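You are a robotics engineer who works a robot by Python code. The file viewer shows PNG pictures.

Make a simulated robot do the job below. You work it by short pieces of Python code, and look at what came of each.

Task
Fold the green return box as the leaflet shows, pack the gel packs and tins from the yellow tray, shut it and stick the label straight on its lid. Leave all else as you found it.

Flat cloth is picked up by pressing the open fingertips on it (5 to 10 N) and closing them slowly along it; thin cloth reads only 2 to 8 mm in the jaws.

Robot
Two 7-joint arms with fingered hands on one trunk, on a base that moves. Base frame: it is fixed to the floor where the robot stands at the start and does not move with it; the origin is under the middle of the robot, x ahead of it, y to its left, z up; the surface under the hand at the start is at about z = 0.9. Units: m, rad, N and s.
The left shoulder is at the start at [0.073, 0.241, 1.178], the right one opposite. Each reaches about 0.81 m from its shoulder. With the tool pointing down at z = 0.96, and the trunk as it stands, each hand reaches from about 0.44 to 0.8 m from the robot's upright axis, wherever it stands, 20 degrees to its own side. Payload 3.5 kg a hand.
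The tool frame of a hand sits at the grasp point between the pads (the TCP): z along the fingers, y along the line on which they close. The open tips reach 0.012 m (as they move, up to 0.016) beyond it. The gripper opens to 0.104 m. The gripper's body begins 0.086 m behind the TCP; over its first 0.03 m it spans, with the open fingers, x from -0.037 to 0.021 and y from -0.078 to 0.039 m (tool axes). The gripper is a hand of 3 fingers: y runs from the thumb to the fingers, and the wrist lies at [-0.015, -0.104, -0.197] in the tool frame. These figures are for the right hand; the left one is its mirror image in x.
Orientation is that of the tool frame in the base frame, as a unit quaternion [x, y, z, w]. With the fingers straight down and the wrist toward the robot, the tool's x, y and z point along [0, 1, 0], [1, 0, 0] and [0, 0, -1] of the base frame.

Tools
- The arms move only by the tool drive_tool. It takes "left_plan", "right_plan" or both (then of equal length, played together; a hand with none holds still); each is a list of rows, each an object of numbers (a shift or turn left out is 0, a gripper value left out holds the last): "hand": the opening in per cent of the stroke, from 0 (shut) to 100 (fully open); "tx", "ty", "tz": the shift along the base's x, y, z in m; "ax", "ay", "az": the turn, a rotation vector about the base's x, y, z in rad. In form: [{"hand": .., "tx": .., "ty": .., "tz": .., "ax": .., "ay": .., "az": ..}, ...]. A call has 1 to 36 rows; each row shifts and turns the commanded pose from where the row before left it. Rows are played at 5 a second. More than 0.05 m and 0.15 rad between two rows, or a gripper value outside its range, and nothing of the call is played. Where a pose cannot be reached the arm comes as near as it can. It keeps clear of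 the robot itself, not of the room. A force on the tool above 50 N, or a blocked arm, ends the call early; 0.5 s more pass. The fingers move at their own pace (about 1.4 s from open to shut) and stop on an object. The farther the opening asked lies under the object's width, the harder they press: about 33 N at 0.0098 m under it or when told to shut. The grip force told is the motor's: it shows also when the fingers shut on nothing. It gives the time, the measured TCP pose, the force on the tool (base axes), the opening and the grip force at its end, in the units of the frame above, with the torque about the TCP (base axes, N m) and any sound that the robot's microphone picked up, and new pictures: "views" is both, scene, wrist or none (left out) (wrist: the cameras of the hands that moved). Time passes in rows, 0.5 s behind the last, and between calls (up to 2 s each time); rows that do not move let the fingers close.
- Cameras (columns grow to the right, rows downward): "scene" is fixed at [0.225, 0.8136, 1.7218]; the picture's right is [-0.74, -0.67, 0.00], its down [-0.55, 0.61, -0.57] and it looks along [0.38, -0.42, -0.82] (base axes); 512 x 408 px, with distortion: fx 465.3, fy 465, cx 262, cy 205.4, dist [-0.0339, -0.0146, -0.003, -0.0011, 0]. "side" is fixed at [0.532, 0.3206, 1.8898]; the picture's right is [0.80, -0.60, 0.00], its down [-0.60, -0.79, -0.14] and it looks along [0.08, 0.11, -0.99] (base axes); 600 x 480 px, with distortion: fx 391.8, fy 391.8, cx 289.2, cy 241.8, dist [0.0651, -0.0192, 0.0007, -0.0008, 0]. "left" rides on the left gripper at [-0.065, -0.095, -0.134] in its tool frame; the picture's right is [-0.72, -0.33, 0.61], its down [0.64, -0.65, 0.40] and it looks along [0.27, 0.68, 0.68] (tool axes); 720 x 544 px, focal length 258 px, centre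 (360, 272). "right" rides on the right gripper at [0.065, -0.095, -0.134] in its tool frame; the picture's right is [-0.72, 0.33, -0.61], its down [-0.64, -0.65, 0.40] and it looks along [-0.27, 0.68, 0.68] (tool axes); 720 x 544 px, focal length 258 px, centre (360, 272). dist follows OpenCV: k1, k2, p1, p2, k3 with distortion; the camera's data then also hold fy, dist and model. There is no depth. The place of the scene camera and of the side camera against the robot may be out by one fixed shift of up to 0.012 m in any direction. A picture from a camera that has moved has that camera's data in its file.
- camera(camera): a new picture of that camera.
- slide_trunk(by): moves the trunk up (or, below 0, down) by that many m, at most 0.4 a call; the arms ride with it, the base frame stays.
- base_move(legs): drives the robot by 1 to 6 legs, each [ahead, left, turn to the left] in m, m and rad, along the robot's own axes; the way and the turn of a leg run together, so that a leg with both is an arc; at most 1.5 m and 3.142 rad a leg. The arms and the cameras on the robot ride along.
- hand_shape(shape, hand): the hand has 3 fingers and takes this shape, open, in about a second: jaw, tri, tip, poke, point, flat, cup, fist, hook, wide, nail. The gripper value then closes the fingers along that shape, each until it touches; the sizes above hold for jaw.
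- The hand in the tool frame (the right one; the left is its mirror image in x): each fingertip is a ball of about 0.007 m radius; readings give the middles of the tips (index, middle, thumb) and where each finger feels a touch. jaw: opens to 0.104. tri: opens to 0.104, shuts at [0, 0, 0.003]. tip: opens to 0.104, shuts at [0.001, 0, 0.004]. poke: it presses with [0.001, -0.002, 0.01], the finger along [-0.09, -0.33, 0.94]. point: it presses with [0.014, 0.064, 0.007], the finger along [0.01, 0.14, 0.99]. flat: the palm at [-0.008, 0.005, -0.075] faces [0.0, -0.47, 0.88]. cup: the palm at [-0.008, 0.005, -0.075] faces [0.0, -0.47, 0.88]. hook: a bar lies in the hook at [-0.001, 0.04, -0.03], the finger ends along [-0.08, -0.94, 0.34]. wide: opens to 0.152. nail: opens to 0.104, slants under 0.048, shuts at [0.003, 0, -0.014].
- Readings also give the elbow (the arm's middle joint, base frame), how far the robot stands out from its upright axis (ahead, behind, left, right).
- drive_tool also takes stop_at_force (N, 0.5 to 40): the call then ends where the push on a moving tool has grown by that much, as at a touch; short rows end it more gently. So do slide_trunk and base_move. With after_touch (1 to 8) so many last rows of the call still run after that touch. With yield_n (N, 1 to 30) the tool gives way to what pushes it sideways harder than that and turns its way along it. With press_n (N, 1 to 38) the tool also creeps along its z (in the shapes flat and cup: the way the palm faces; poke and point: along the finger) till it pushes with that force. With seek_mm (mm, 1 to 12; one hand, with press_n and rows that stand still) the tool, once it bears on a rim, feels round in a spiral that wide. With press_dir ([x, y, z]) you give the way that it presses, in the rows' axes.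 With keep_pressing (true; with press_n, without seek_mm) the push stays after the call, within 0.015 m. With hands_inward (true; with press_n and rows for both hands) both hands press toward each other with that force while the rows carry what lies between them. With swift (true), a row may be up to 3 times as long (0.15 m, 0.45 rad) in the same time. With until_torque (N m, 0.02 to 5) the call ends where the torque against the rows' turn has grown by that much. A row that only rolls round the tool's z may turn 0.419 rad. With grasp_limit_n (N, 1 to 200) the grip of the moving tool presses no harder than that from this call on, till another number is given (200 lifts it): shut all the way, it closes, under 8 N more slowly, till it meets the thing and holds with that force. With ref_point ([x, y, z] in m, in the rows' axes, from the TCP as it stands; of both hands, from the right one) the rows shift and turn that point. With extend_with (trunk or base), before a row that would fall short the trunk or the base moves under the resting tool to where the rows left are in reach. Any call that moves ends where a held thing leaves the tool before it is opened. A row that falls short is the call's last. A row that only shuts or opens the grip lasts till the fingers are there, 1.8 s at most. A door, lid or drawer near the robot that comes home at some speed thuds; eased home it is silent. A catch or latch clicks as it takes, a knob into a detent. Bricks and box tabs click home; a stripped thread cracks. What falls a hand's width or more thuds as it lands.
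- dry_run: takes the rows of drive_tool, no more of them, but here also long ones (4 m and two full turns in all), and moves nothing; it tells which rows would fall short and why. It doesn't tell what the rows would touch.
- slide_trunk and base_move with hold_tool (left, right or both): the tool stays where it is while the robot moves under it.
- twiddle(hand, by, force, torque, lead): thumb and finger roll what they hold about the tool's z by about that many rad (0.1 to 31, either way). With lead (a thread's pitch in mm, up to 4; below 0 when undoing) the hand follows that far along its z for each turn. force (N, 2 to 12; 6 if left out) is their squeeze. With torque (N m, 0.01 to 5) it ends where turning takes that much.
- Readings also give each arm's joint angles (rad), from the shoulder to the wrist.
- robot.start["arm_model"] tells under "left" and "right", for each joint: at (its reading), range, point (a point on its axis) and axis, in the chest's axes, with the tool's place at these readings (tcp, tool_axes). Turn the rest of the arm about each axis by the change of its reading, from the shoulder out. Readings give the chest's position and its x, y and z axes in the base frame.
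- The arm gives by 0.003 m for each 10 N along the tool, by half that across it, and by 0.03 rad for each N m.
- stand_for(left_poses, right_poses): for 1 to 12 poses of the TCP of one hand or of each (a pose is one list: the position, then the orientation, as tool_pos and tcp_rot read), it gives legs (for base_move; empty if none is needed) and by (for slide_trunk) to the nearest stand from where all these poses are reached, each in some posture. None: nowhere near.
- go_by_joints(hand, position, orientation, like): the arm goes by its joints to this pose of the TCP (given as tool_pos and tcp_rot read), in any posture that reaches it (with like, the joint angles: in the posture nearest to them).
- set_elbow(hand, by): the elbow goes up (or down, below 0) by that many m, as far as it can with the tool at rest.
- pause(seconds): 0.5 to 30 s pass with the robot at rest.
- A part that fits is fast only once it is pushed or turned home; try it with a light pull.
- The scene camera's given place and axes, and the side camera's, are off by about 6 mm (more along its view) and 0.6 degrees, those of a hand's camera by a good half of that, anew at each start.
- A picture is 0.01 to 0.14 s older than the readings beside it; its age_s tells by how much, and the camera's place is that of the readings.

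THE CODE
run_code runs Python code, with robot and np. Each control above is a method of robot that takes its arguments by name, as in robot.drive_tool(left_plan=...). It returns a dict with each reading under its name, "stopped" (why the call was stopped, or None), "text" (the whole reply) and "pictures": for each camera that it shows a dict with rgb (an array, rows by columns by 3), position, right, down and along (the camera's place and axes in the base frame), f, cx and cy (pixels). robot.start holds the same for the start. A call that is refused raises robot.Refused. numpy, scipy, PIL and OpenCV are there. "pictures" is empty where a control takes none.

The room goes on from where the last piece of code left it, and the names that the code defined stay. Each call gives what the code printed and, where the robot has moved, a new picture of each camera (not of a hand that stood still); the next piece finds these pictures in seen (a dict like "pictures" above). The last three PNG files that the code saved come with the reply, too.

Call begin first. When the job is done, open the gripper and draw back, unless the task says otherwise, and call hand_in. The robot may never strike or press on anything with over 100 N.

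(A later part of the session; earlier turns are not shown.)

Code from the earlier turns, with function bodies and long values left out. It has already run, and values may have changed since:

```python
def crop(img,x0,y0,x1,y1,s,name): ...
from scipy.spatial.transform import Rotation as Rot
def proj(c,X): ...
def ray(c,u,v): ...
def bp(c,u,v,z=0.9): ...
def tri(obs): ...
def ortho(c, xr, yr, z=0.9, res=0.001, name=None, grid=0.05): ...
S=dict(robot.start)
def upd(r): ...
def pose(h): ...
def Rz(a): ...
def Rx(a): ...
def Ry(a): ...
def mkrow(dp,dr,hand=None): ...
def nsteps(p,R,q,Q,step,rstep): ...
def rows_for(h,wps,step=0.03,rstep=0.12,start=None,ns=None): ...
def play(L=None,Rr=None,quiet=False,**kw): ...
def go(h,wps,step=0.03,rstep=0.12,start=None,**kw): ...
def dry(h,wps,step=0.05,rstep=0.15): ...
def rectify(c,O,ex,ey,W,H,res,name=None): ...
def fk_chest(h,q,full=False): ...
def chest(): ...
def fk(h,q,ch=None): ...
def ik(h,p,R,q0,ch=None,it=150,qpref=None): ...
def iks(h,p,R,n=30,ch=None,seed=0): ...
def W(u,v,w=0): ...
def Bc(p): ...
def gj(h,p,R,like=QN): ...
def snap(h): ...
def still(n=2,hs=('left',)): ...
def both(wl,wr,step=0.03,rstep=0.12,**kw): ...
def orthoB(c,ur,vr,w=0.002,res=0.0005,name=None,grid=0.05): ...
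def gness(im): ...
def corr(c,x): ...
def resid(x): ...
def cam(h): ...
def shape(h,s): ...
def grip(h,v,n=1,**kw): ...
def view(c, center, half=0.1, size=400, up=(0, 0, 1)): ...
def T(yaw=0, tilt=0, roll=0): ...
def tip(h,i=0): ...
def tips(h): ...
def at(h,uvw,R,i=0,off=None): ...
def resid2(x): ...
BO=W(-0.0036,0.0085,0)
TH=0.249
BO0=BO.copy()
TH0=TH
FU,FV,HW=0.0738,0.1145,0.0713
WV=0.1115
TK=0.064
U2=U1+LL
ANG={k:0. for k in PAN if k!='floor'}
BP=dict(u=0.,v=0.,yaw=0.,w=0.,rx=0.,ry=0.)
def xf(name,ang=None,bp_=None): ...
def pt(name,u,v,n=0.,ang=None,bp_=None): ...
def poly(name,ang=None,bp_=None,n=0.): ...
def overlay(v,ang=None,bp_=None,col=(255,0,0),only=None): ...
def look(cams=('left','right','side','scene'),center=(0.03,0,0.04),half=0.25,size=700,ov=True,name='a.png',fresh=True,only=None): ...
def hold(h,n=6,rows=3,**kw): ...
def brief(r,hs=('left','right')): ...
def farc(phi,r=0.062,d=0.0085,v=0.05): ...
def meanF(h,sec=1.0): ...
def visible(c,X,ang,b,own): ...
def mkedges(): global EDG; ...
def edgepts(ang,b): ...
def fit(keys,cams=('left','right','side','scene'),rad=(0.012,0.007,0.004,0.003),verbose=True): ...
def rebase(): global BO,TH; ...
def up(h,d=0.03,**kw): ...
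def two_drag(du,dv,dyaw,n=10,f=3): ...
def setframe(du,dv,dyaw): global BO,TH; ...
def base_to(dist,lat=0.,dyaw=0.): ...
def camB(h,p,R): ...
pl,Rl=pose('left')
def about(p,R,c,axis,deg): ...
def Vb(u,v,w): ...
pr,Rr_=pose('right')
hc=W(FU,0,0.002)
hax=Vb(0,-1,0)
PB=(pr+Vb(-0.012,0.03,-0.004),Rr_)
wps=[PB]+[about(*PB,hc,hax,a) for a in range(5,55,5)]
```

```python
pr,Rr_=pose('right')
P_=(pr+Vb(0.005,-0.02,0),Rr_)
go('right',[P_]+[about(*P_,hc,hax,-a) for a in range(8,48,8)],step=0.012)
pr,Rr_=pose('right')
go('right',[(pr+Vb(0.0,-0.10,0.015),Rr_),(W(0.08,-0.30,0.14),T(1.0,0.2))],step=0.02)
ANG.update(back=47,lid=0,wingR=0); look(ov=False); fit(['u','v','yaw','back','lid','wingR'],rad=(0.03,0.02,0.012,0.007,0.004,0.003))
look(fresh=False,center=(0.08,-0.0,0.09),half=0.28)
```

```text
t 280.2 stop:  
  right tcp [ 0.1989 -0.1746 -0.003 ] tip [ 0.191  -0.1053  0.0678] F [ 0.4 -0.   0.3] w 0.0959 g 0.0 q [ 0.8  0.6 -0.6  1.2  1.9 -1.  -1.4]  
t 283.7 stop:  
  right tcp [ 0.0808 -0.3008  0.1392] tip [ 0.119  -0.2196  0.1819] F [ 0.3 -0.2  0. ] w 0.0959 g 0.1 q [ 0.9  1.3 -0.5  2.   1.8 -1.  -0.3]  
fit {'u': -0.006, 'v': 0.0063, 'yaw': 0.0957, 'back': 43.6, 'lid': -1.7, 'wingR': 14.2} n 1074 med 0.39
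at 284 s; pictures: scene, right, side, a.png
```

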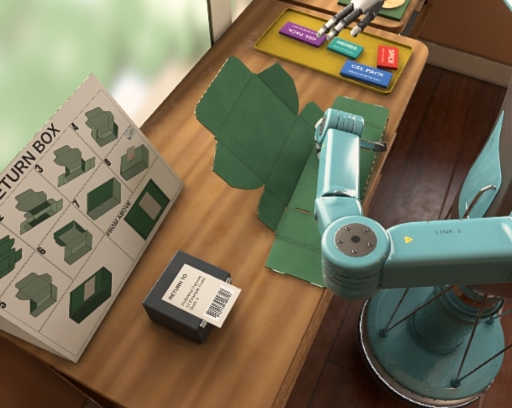

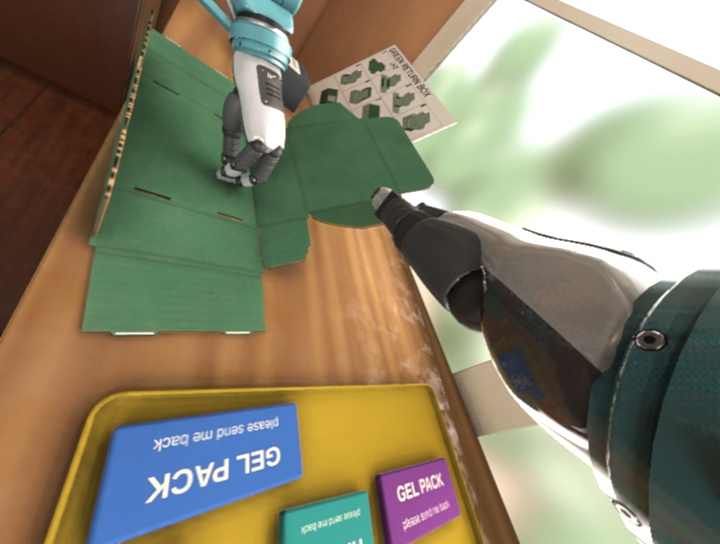

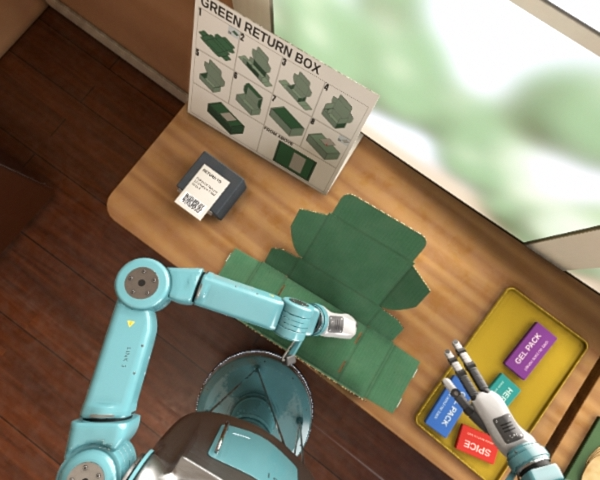

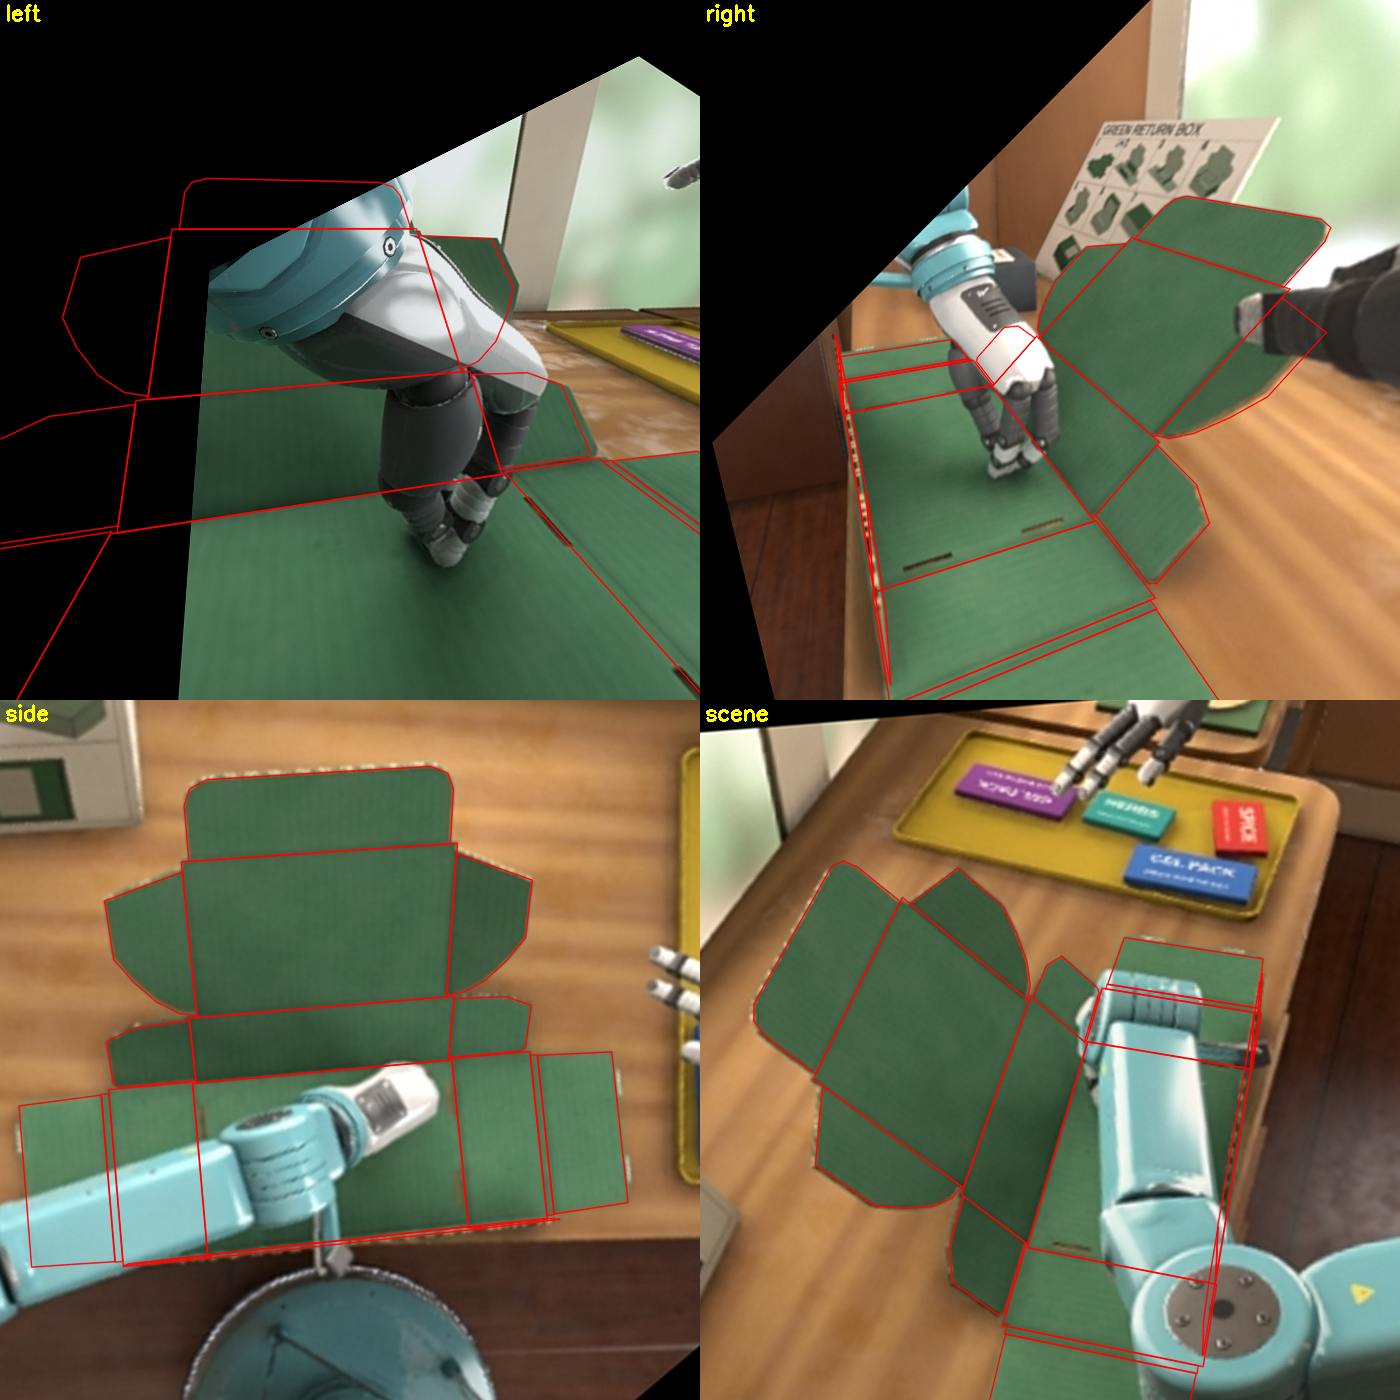

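```python
rebase(); fit(['front']); 
def pinch_front(h='left',v=0.0,w=0.042,f=25):
    a=np.radians(90-min(ANG['front'],90)); Rp=T(0,-a)
    uu=lambda w: -FU-0.0005-w*np.tan(a)
    go(h,[(W(uu(0.08),v,0.115),Rp,45)],quiet=True); still(3,(h,))
    go(h,[(W(uu(w),v,w),Rp)],step=0.015,stop_at_force=4,quiet=True)
    r=grip(h,0,2,grasp_limit_n=f); brief(r,[h])
def shift_box(h,du,dv,dyaw,lift=0.002,step=0.006):
    p,R=pose(h); c0=W(0,0,0); n=max(2,int(max(np.hypot(du,dv)/step,abs(dyaw)/0.015)))
    wps=[(c0+Vb(du*s,dv*s,lift)+Rz(dyaw*s).apply(p-c0),Rz(dyaw*s)*R) for s in np.arange(1,n+1)/n]
    wps.append((wps[-1][0]-[0,0,lift],None))
    go(h,wps); BP.update(u=du,v=dv,yaw=dyaw)
def release(h,op=50,d=0.075):
    grip(h,op,2,grasp_limit_n=200); up(h,d,quiet=True)
def to_start_frame(u,v,yaw):
    t=Rz(-TH).apply(BO0+Rz(TH0).apply([u,v,0])-BO); return t[0],t[1],TH0+yaw-TH
up('left',0.10,quiet=True)
ANG['front']=84
pinch_front('left')
d=to_start_frame(0.0,-0.01,0.01); print(d)
shift_box('left',*d)
release('left')
look(ov=False); fit(['u','v','yaw','back','front'],rad=(0.02,0.012,0.007,0.004,0.003)); rebase()
look(fresh=False,center=(0.06,-0.0,0.07),half=0.3,cams=('right','side'))
```

```text
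box vs start [-0.0436 -0.0061  0.    ] 0.129
fit {'front': 93.9} n 1065 med 0.38
t 294.1 stop:  
  left tcp [-0.0806 -0.002   0.0415] tip [-0.0762 -0.0083  0.0372] F [-0.2  0.7 -0.4] w 0.0 g 24.9 q [ 1.8  0.3 -1.7  2.3  1.  -1.7  2. ] touch [[-0.0072, 0.0027, 0.004], [0.0113, 0.0022, 0.0043], [-0.0015, -0.0015, 0.0017]]
(np.float64(0.04269561023953548), np.float64(-0.009506046460860723), np.float64(-0.11908704576329648))
t 296.2 stop:  
  left tcp [-0.0362 -0.0014  0.0428] tip [-0.0314 -0.0083  0.0384] F [0.3 0.2 0.8] w 0.0 g 25.1 q [ 1.8  0.4 -1.8  2.2  1.  -1.5  1.8] touch [[-0.0063, 0.0022, 0.004], [0.0105, 0.0029, 0.0043], [-0.0016, -0.0004, 0.0036]]
fit {'u': 0.035, 'v': -0.0094, 'yaw': -0.135, 'back': 41.2, 'front': 93.9} n 1370 med 0.38
box vs start [-0.0077 -0.0109  0.    ] -0.006
at 300 s; pictures: scene, left, side, a.png
```

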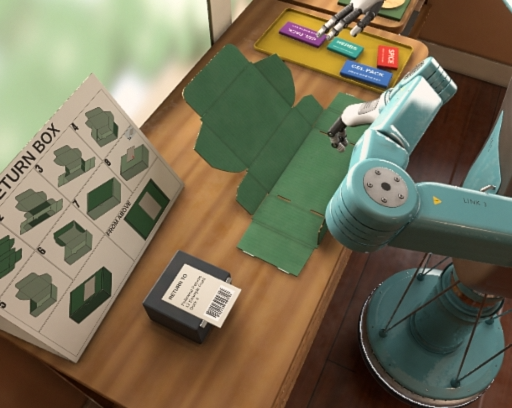

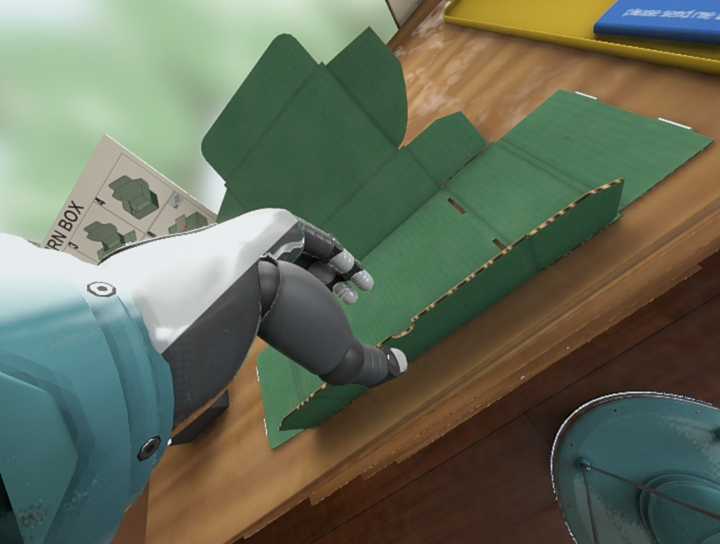

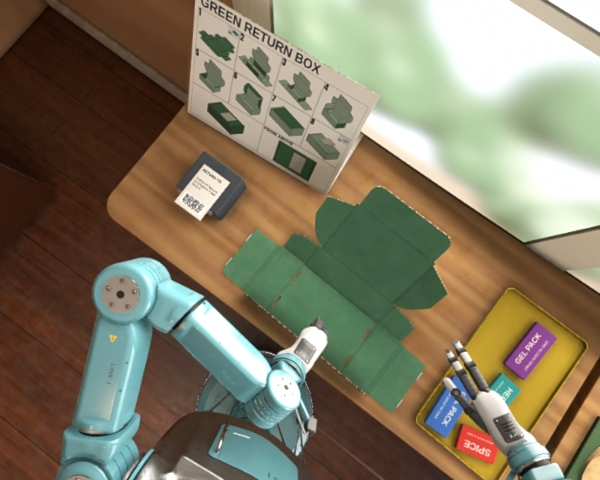

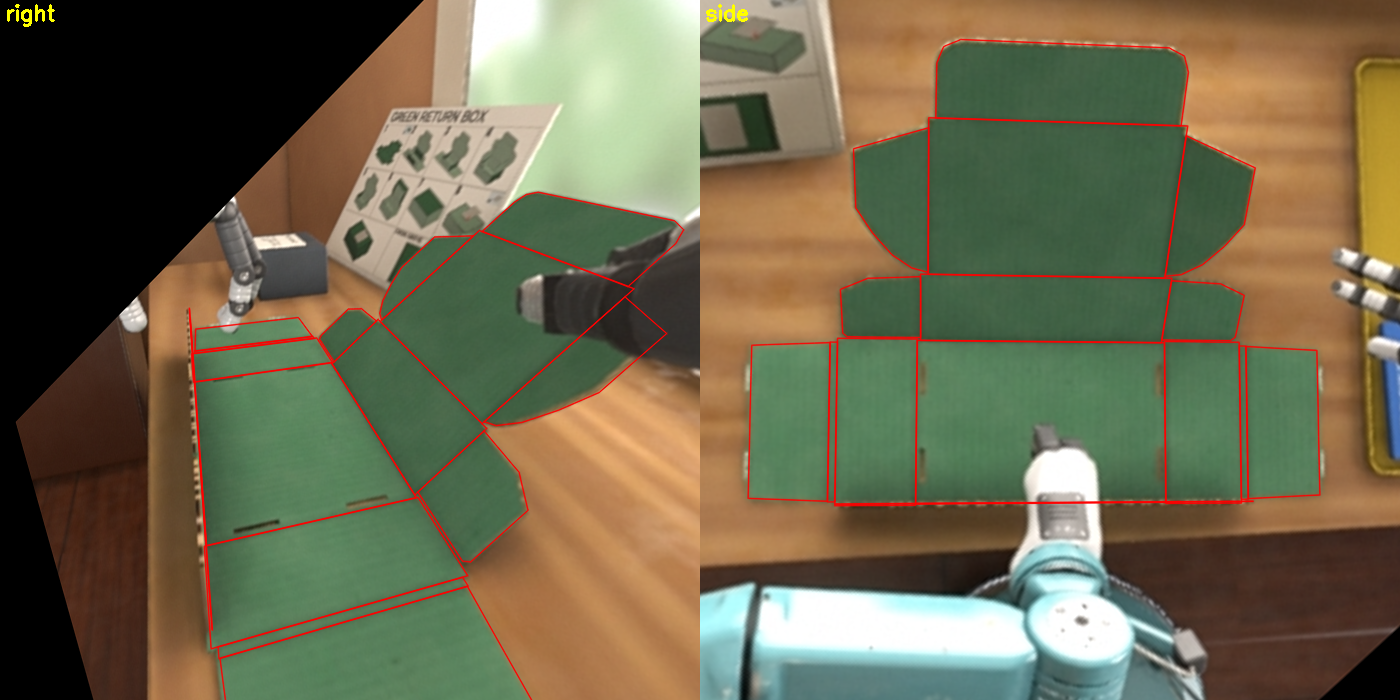

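```python
base_to(0.44,0.0)
shape('right','poke')
RL=T(-1.4,0.4)
go('left',[(W(-0.03,0.10,0.13),RL,0)]); still(3)
go('left',[(W(-0.028,0.085,0.04),RL),(W(-0.028,0.085,0.017),RL)],step=0.015)
hold('left',10,rows=5)
def barc(phi,r,d=0.0085,v=-0.04):
    f=np.radians(phi); return (FU+r*np.cos(f)+d*np.sin(f),v,0.0015+r*np.sin(f)-d*np.cos(f))
still(1,('right',)); print(S['right_fingertips'])
RR=T(0.45,0.0)
wp=[at('right',(0.2,-0.15,0.25),RR),at('right',(0.305,-0.04,0.23),RR),at('right',(0.305,-0.04,0.165),RR),at('right',barc(39,0.266),RR)]
wq=[at('right',barc(a,0.264),T(0.45+0.35*(a-40)/80,0.0)) for a in range(45,121,5)]
dry('right',wp+wq[1::2])
```

```text
t 302.0 stop:  
  left tcp [-0.0495  0.0229  0.116 ] tip [-0.0188  0.0123  0.1092] F [-0.1  0.7 -0.8] w 0.0499 g 0.0 q [ 2.   0.4 -1.6  2.2  1.2 -1.5  1.7]  
  right tcp [ 0.0309 -0.2961  0.1401] tip [ 0.0799 -0.2211  0.1831] F [-1.1  1.1  0.6] w 0.0959 g 0.0 q [ 0.9  1.3 -0.5  2.   1.8 -1.  -0.3]  
base in B [-0.4378 -0.0022  0.    ] 0.001
t 306.6 stop:  
  left tcp [-0.0313  0.0983  0.1321] tip [-0.0363  0.0943  0.1292] F [-0.8 -0.   0.3] w 0.0 g 33.0 q [ 1.7  1.1 -1.5  2.2  2.1 -0.6 -0.6]  
t 309.5 stop:  
  left tcp [-0.0287  0.0865  0.0171] tip [-0.0337  0.0825  0.0142] F [0.6 0.6 0.1] w 0.0 g 33.2 q [ 1.4  1.  -1.6  2.1  2.  -0.4 -0.8]  
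t 310.7 stop:  
  left tcp [-0.0279  0.0856  0.0127] tip [-0.0328  0.0816  0.0098] F [-0.7  1.1 10.3] w 0.0 g 33.0 q [ 1.4  1.  -1.6  2.1  2.  -0.4 -0.8]  
[[0.0016, -0.0002, 0.002], [-0.0091, -0.0032, -0.0473], [0.0058, -0.0025, -0.0413]]
right hand would fall short: row 2, 3, 4 (row 2: the arm is stretched; short by 0.047 m and 0.0 rad; another posture of the arm reaches the last pose; with extend_with the robot looks for a place from which the rows are in reach)
right fingertips at the last pose, as now bent (base frame): [[0.529, 0.177, 1.134], [0.537, 0.169, 1.184], [0.524, 0.177, 1.178]]
at 311 s; pictures: scene, right, left, side
```

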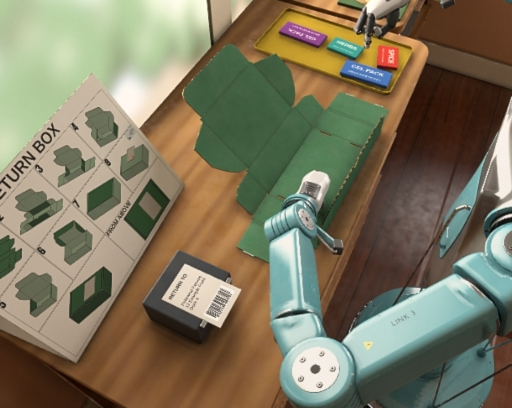

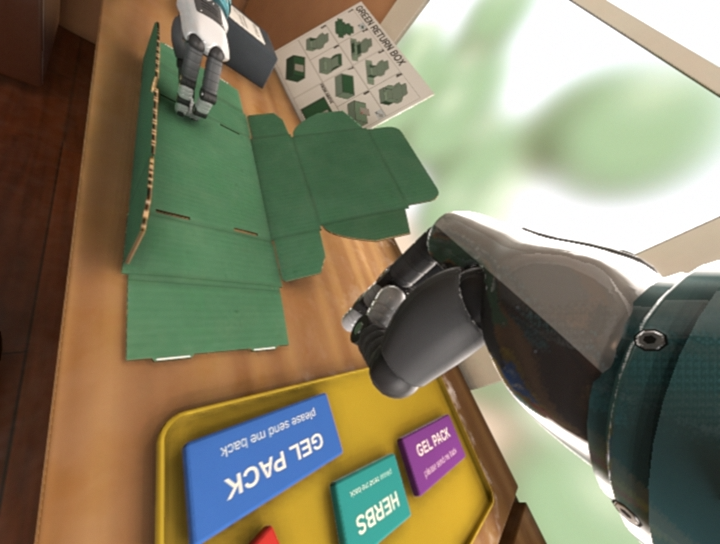

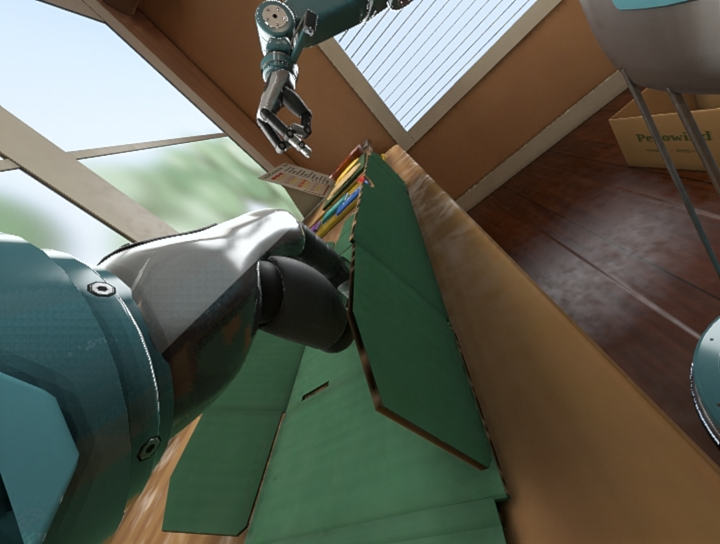

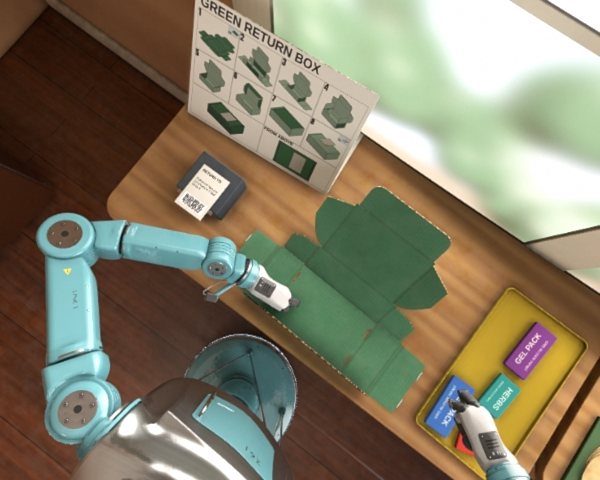

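```python
def etip(phi,v=-0.06,eng=0.016):
    f=np.radians(phi); ue=FU+0.28*np.cos(f); we=0.0015+0.28*np.sin(f)
    if phi<=90: return (ue+0.0085,v,we-eng)
    g=f-np.pi/2; return (ue+eng*np.tan(g)+0.0085/np.cos(g),v,we-eng)
def Rb(phi): return T(0.3+0.5*np.clip((phi-45)/75,0,1),0.4*np.clip((95-phi)/50,0,1))
look(ov=False); fit(['u','v','yaw','back','lid','tuck']); print(Bc(pt('tuck',U2+TK,-0.06)))
wp=[at('right',(0.15,-0.17,0.25),Rb(40)),at('right',(0.305,-0.06,0.215),Rb(40)),at('right',(0.305,-0.06,0.165),Rb(40))]
wq=[at('right',etip(a),Rb(a)) for a in range(40,126,5)]
r=dry('right',wp+wq[1::2])
if 'every row' in r['text']:
    go('right',wp,step=0.025)
    go('right',wq[:12],step=0.012,stop_at_force=4); print(meanF('right'))
    ANG.update(back=88,lid=8); look(ov=False); fit(['u','v','yaw','back','lid','tuck'],rad=(0.03,0.02,0.012,0.007,0.004,0.003))
look(fresh=False,center=(0.05,-0.0,0.12),half=0.28)
```

```text
fit {'u': -0.001, 'v': -0.0007, 'yaw': 0.0032, 'back': 39.6, 'lid': 0.3, 'tuck': -0.1} n 1344 med 0.4
[ 0.2877 -0.0597  0.1809]
every row is in reach
right fingertips at the last pose, as now bent (base frame): [[0.52, 0.154, 1.114], [0.528, 0.146, 1.164], [0.515, 0.154, 1.158]]
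t 315.3 stop:  
  right tcp [ 0.3051 -0.0632  0.1675] tip [ 0.3064 -0.0604  0.1654] F [-1.5  0.3  0.4] w 0.0 g 0.0 q [ 1.5  0.2 -0.9  1.1  0.6 -1.   0.5]  
t 326.7 stop:  
  right tcp [ 0.0602 -0.0597  0.2659] tip [ 0.0525 -0.0607  0.2662] F [0.3 0.4 0.1] w 0.0 g 0.0 q [ 1.6  0.4 -0.8  1.8  1.2 -1.8  0.6] touch [[0.0072, -0.0117, 0.0005], -, -]
[ 0.1227 -0.7516 -0.4   ]
fit {'u': 0.0005, 'v': -0.0012, 'yaw': -0.0006, 'back': 92.9, 'lid': 4.6, 'tuck': 1.7} n 1283 med 0.51
at 328 s; pictures: scene, right, side, a.png
```

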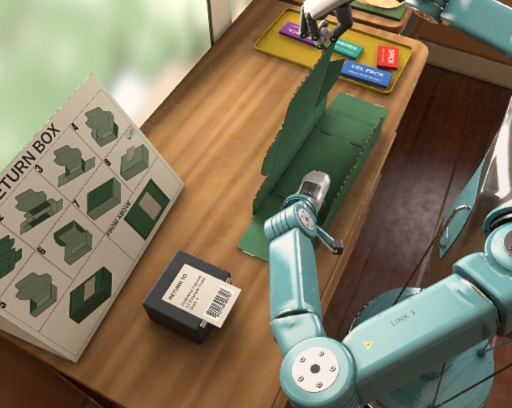

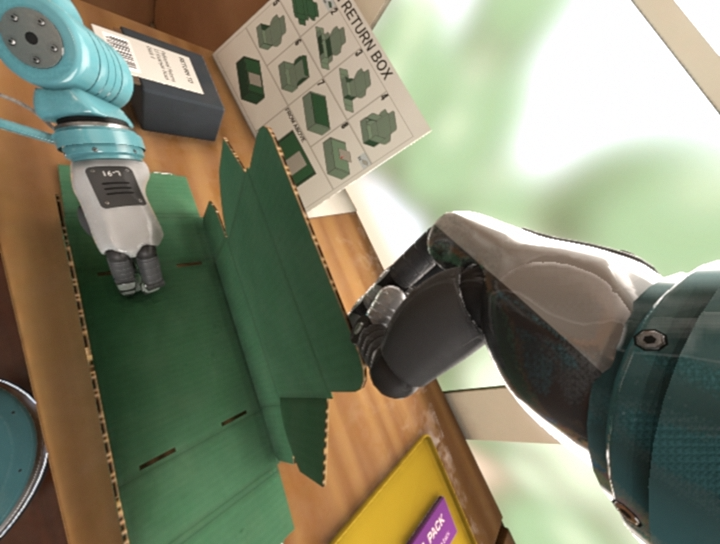

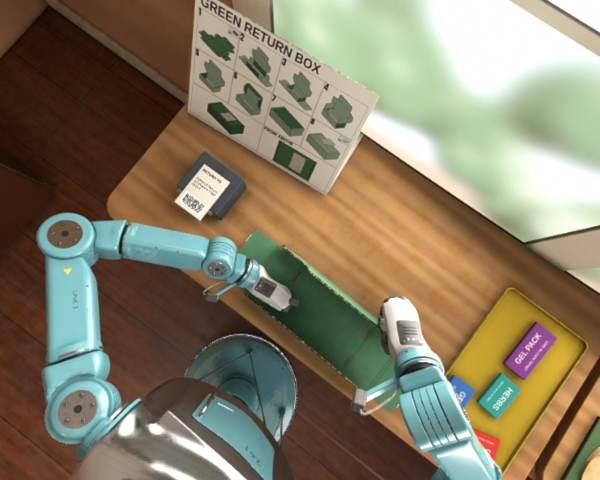

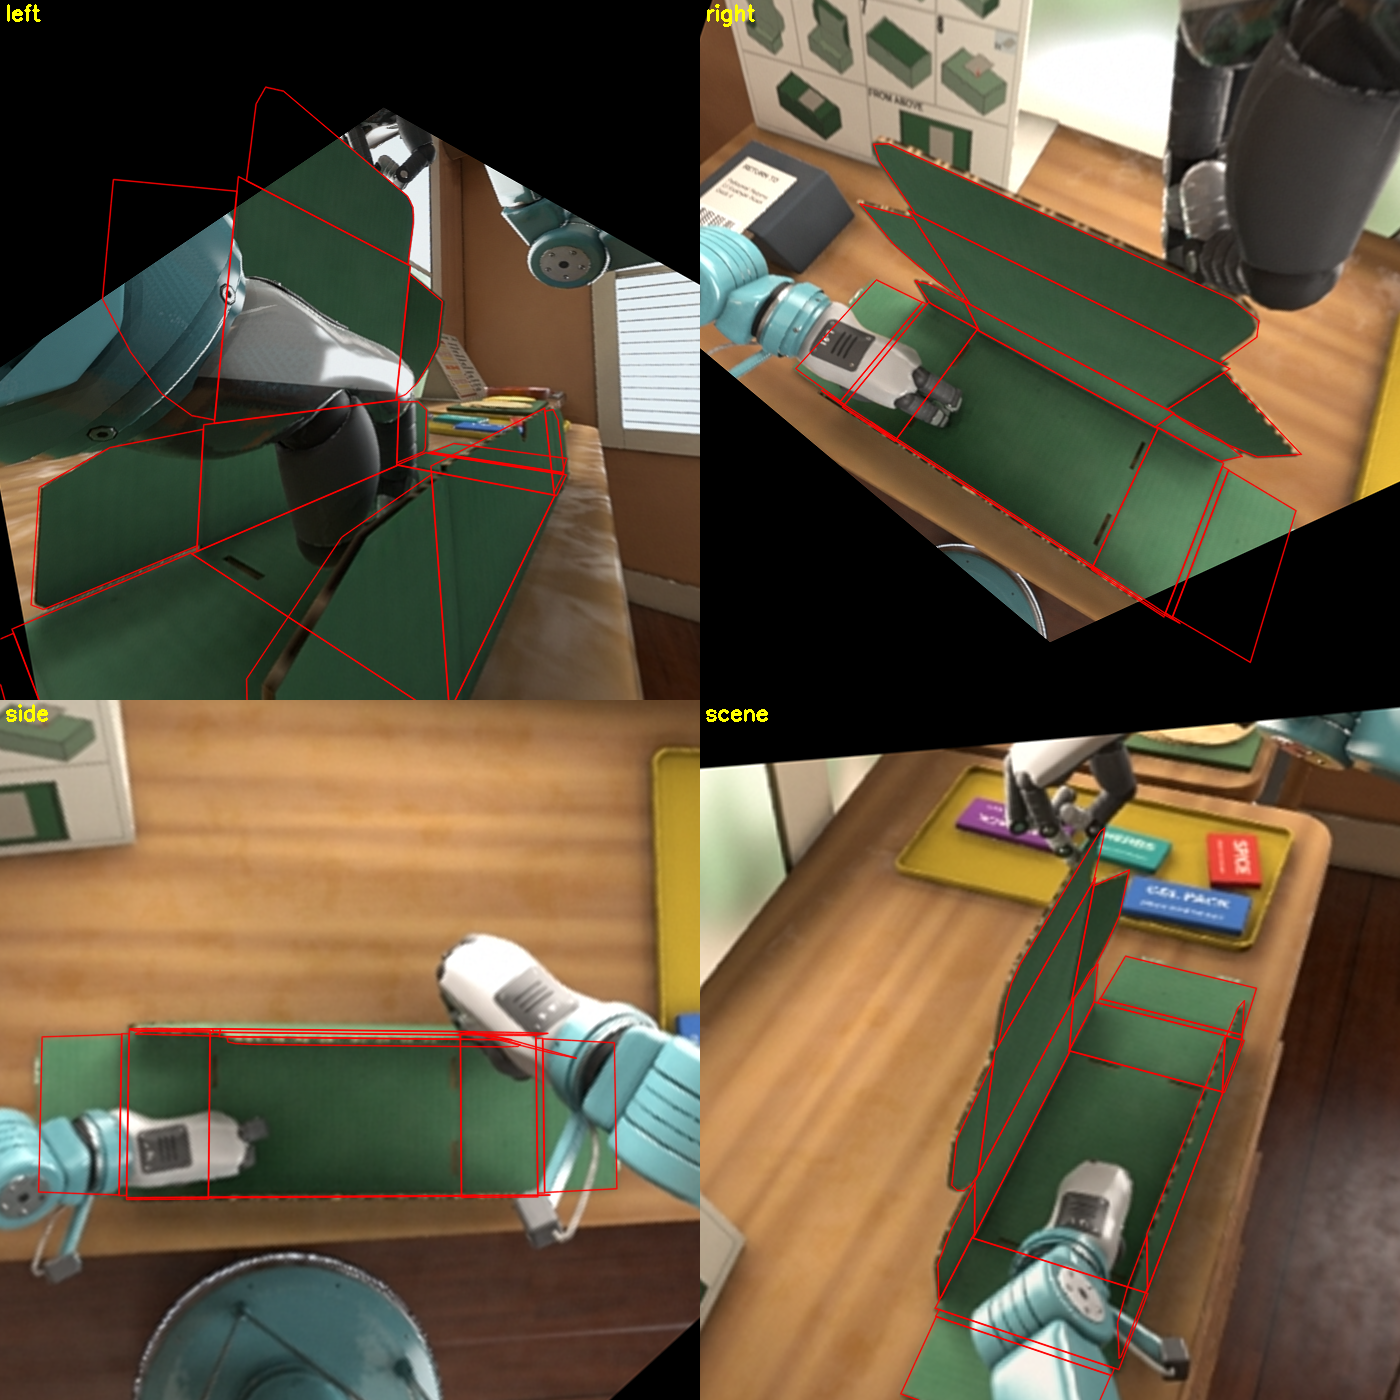

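```python
print(S['right_fingertips'])
go('right',[at('right',etip(a,eng=0.018),Rb(a)) for a in (100,105,110,115,120,124)],step=0.012,stop_at_force=5); print(meanF('right'))
ANG.update(back=118,lid=7); look(ov=False); fit(['u','v','yaw','back','lid','tuck'],rad=(0.03,0.02,0.012,0.007,0.004,0.003))
look(fresh=False,center=(0.0,-0.0,0.12),half=0.25,cams=('right','scene'),name='b.png')
go('right',[at('right',etip(a,eng=0.018),Rb(a)) for a in (118,110,102,94,86,78,72)],step=0.015)
up('right',0.06,quiet=True)
ANG.update(back=86,lid=0); look(ov=False); fit(['u','v','yaw','back','lid','tuck','front'],rad=(0.03,0.02,0.012,0.007,0.004,0.003))
look(fresh=False,center=(0.05,-0.0,0.12),half=0.25,cams=('right','side'))
```

```text
[[0.0038, -0.0068, -0.0003], [-0.0091, -0.0032, -0.0473], [0.0058, -0.0025, -0.0413]]
t 333.2 stop:  
  right tcp [-0.0549 -0.0566  0.2162] tip [-0.0639 -0.0602  0.2174] F [0.6 0.  1.7] w 0.0 g 0.2 q [ 1.5  0.5 -0.8  2.3  1.4 -1.7  0.8] touch [[0.0067, -0.0094, 0.0063], -, -]
[0.3378 0.9465 0.7   ]
fit {'u': -0.0001, 'v': -0.0017, 'yaw': -0.0009, 'back': 119.0, 'lid': 8.4, 'tuck': -5.8} n 1237 med 0.47
t 338.5 stop:  
  right tcp [ 0.1806 -0.0608  0.2511] tip [ 0.1805 -0.058   0.2489] F [ 0.5 -0.   0.3] w 0.0 g 0.0 q [ 1.6  0.4 -0.9  1.5  1.  -1.4  0.5]  
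fit {'u': -0.001, 'v': -0.0007, 'yaw': 0.0024, 'back': 85.2, 'lid': 1.0, 'tuck': 1.7, 'front': 96.5} n 1093 med 0.37
at 339 s; pictures: scene, right, side, b.png, a.png
```

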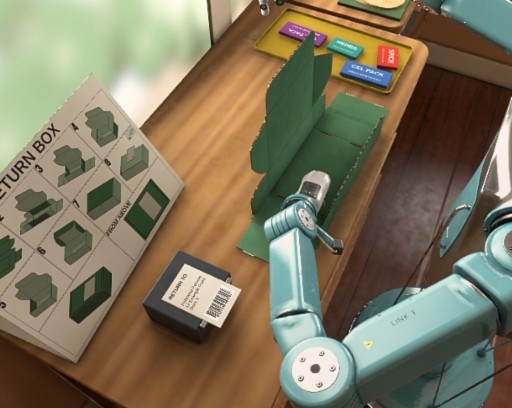

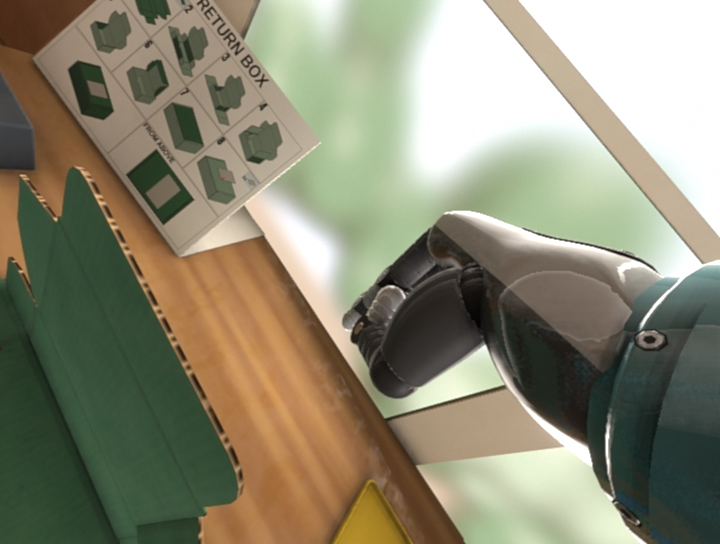

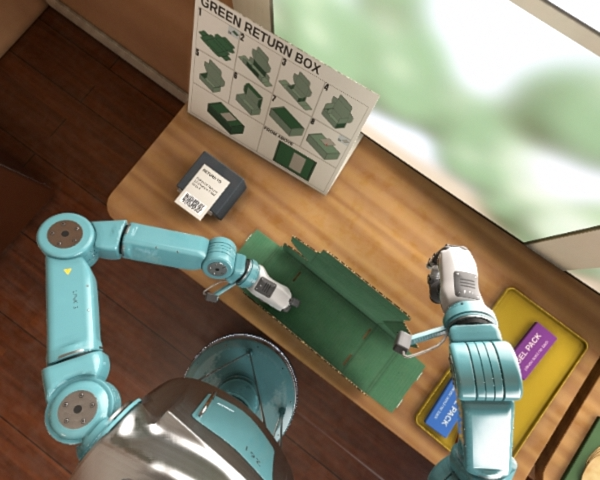

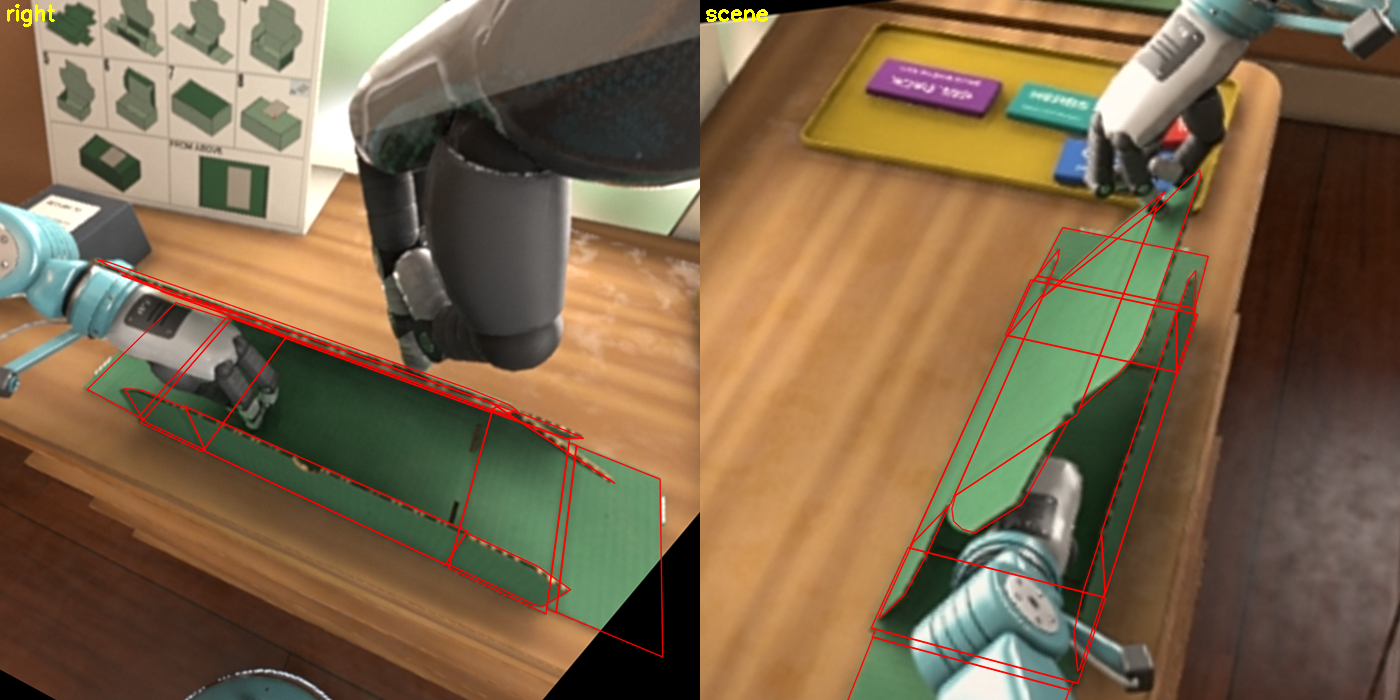

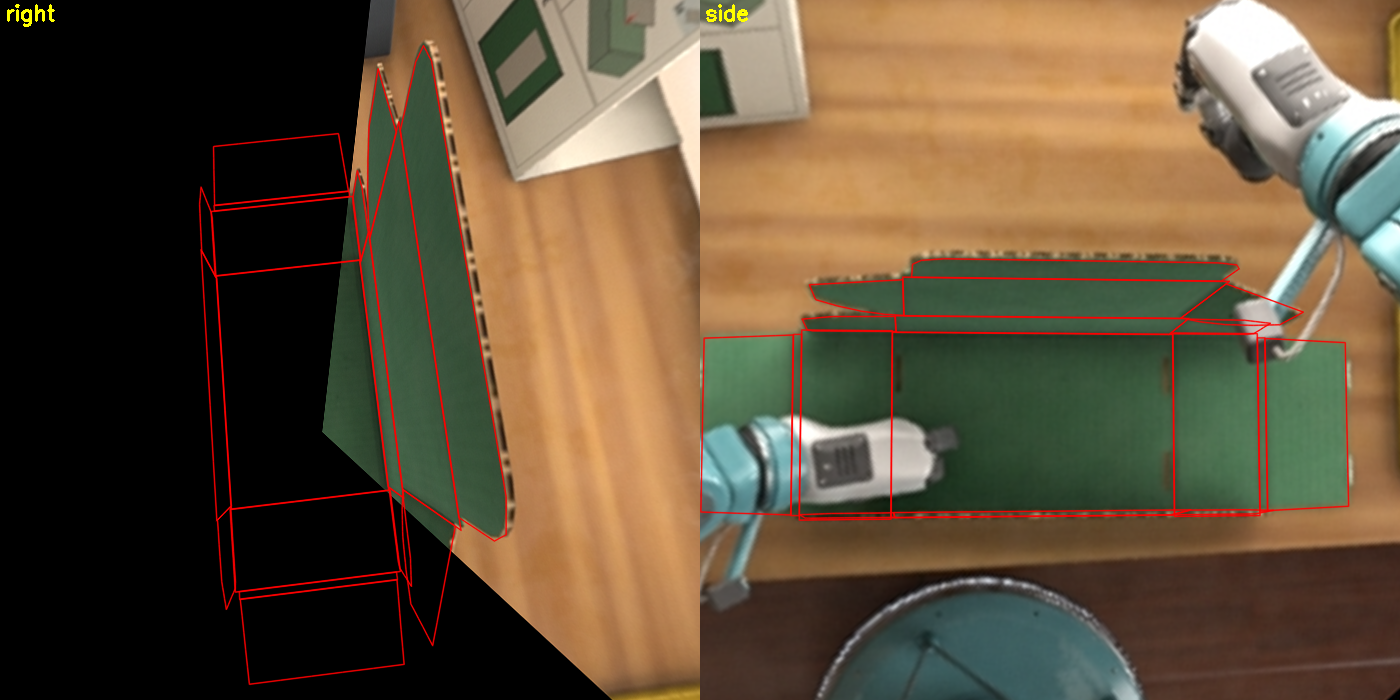

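```python
rebase()
go('right',[(W(0.10,-0.26,0.30),T(0.8,0.2)),(W(-0.08,-0.27,0.16),T(0.7,0.3))],quiet=True)
shape('right','point'); still(2,('right',)); OFFR=np.array(S['right_fingertips'][0]); print(S['right_fingertips'])
def press_at(h,u,v,yaw,tilt=0.1,n=12,lift=0.012):
    s=1 if h=='left' else -1; Rh=T(-s*yaw,tilt)
    if lift: up(h,lift,quiet=True)
    p=Bc(pose(h)[0]); go(h,[(W(u,v,max(p[2],0.025)),Rh,0),(W(u,v,0.017),Rh)],step=0.02,quiet=True)
    hold(h,n,rows=5)
press_at('left',0.0,0.0,1.2,0.15)
def ear_tip(name,a,r=0.052,w=0.025,d=0.0085):
    s=1 if name[2]=='L' else -1; t=-1 if name[1]=='f' else 1
    wall=ANG['front' if t<0 else 'back']; c=np.array([t*(FU+w*np.cos(np.radians(wall))),s*WV]); a=np.radians(a)
    e=np.array([-t*np.sin(a),s*np.cos(a)]); n=np.array([t*np.cos(a),s*np.sin(a)])
    q=c+r*e+d*n; return (q[0],q[1],w)
def ear_R(name,a):
    s=1 if name[2]=='L' else -1
    yaw=np.interp(a,[0,125],[0.6,1.7]) if name[1]=='f' else np.interp(a,[0,125],[1.7,1.4])
    return T(-s*yaw,0.35)
def fold_ear(h,name,amax=124,a0=-14):
    q=ear_tip(name,a0)
    go(h,[at(h,(q[0],q[1],0.10),ear_R(name,0)),at(h,q,ear_R(name,0))],step=0.025,quiet=True)
    go(h,[at(h,ear_tip(name,a),ear_R(name,a)) for a in list(range(0,int(amax)-4,10))+[amax]],step=0.012,stop_at_force=6)
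    print('F',meanF(h,0.6))
    ANG[name]=amax-3; look(ov=False); fit([name,'u','v','yaw','front','back'])
    go(h,[at(h,ear_tip(name,a),ear_R(name,a)) for a in (110,95,80,70)],step=0.015,quiet=True)
    up(h,0.085,quiet=True)
    ANG[name]=88; look(ov=False); fit([name,'u','v','yaw','front','back'],rad=(0.02,0.012,0.007,0.004,0.003))
fold_ear('right','efR')
look(fresh=False,center=(0.0,-0.08,0.04),half=0.18)
```

```text
box vs start [-0.0087 -0.0116  0.    ] -0.003
[[0.0125, 0.0592, 0.0032], [-0.0096, -0.0079, -0.0569], [0.0181, 0.0311, -0.0264]]
t 348.8 stop:  
  left tcp [ 0.0005 -0.0022  0.013 ] tip [-0.005  -0.0041  0.0111] F [ 1.4  0.8 10.7] w 0.0 g 32.7 q [ 1.6  0.6 -1.7  2.   1.1 -0.6  0.4]  
t 350.1 stop:  ['right hand out of reach, approached as far as the arm can: row 1 (row 1: joint 4 at its end (1 is at the shoulder); short by 0.011 m and 0.017 rad)']
  right tcp [-0.0741 -0.2682  0.1616] tip [-0.0384 -0.2214  0.176 ] F [ 0.7  0.  -0.3] w 0.0 g 0.0 q [ 0.9  2.  -0.7  2.5  1.9 -0.4 -0.2]  
F [-0.2915 -0.7517 -0.3   ]
fit {'efR': 113.5, 'u': 0.0004, 'v': 0.0012, 'yaw': -0.0015, 'front': 95.9, 'back': 85.3} n 1099 med 0.36
fit {'efR': 103.4, 'u': -0.0001, 'v': 0.0015, 'yaw': -0.0012, 'front': 91.3, 'back': 85.3} n 1027 med 0.38
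at 356 s; pictures: scene, right, left, side, a.png
```

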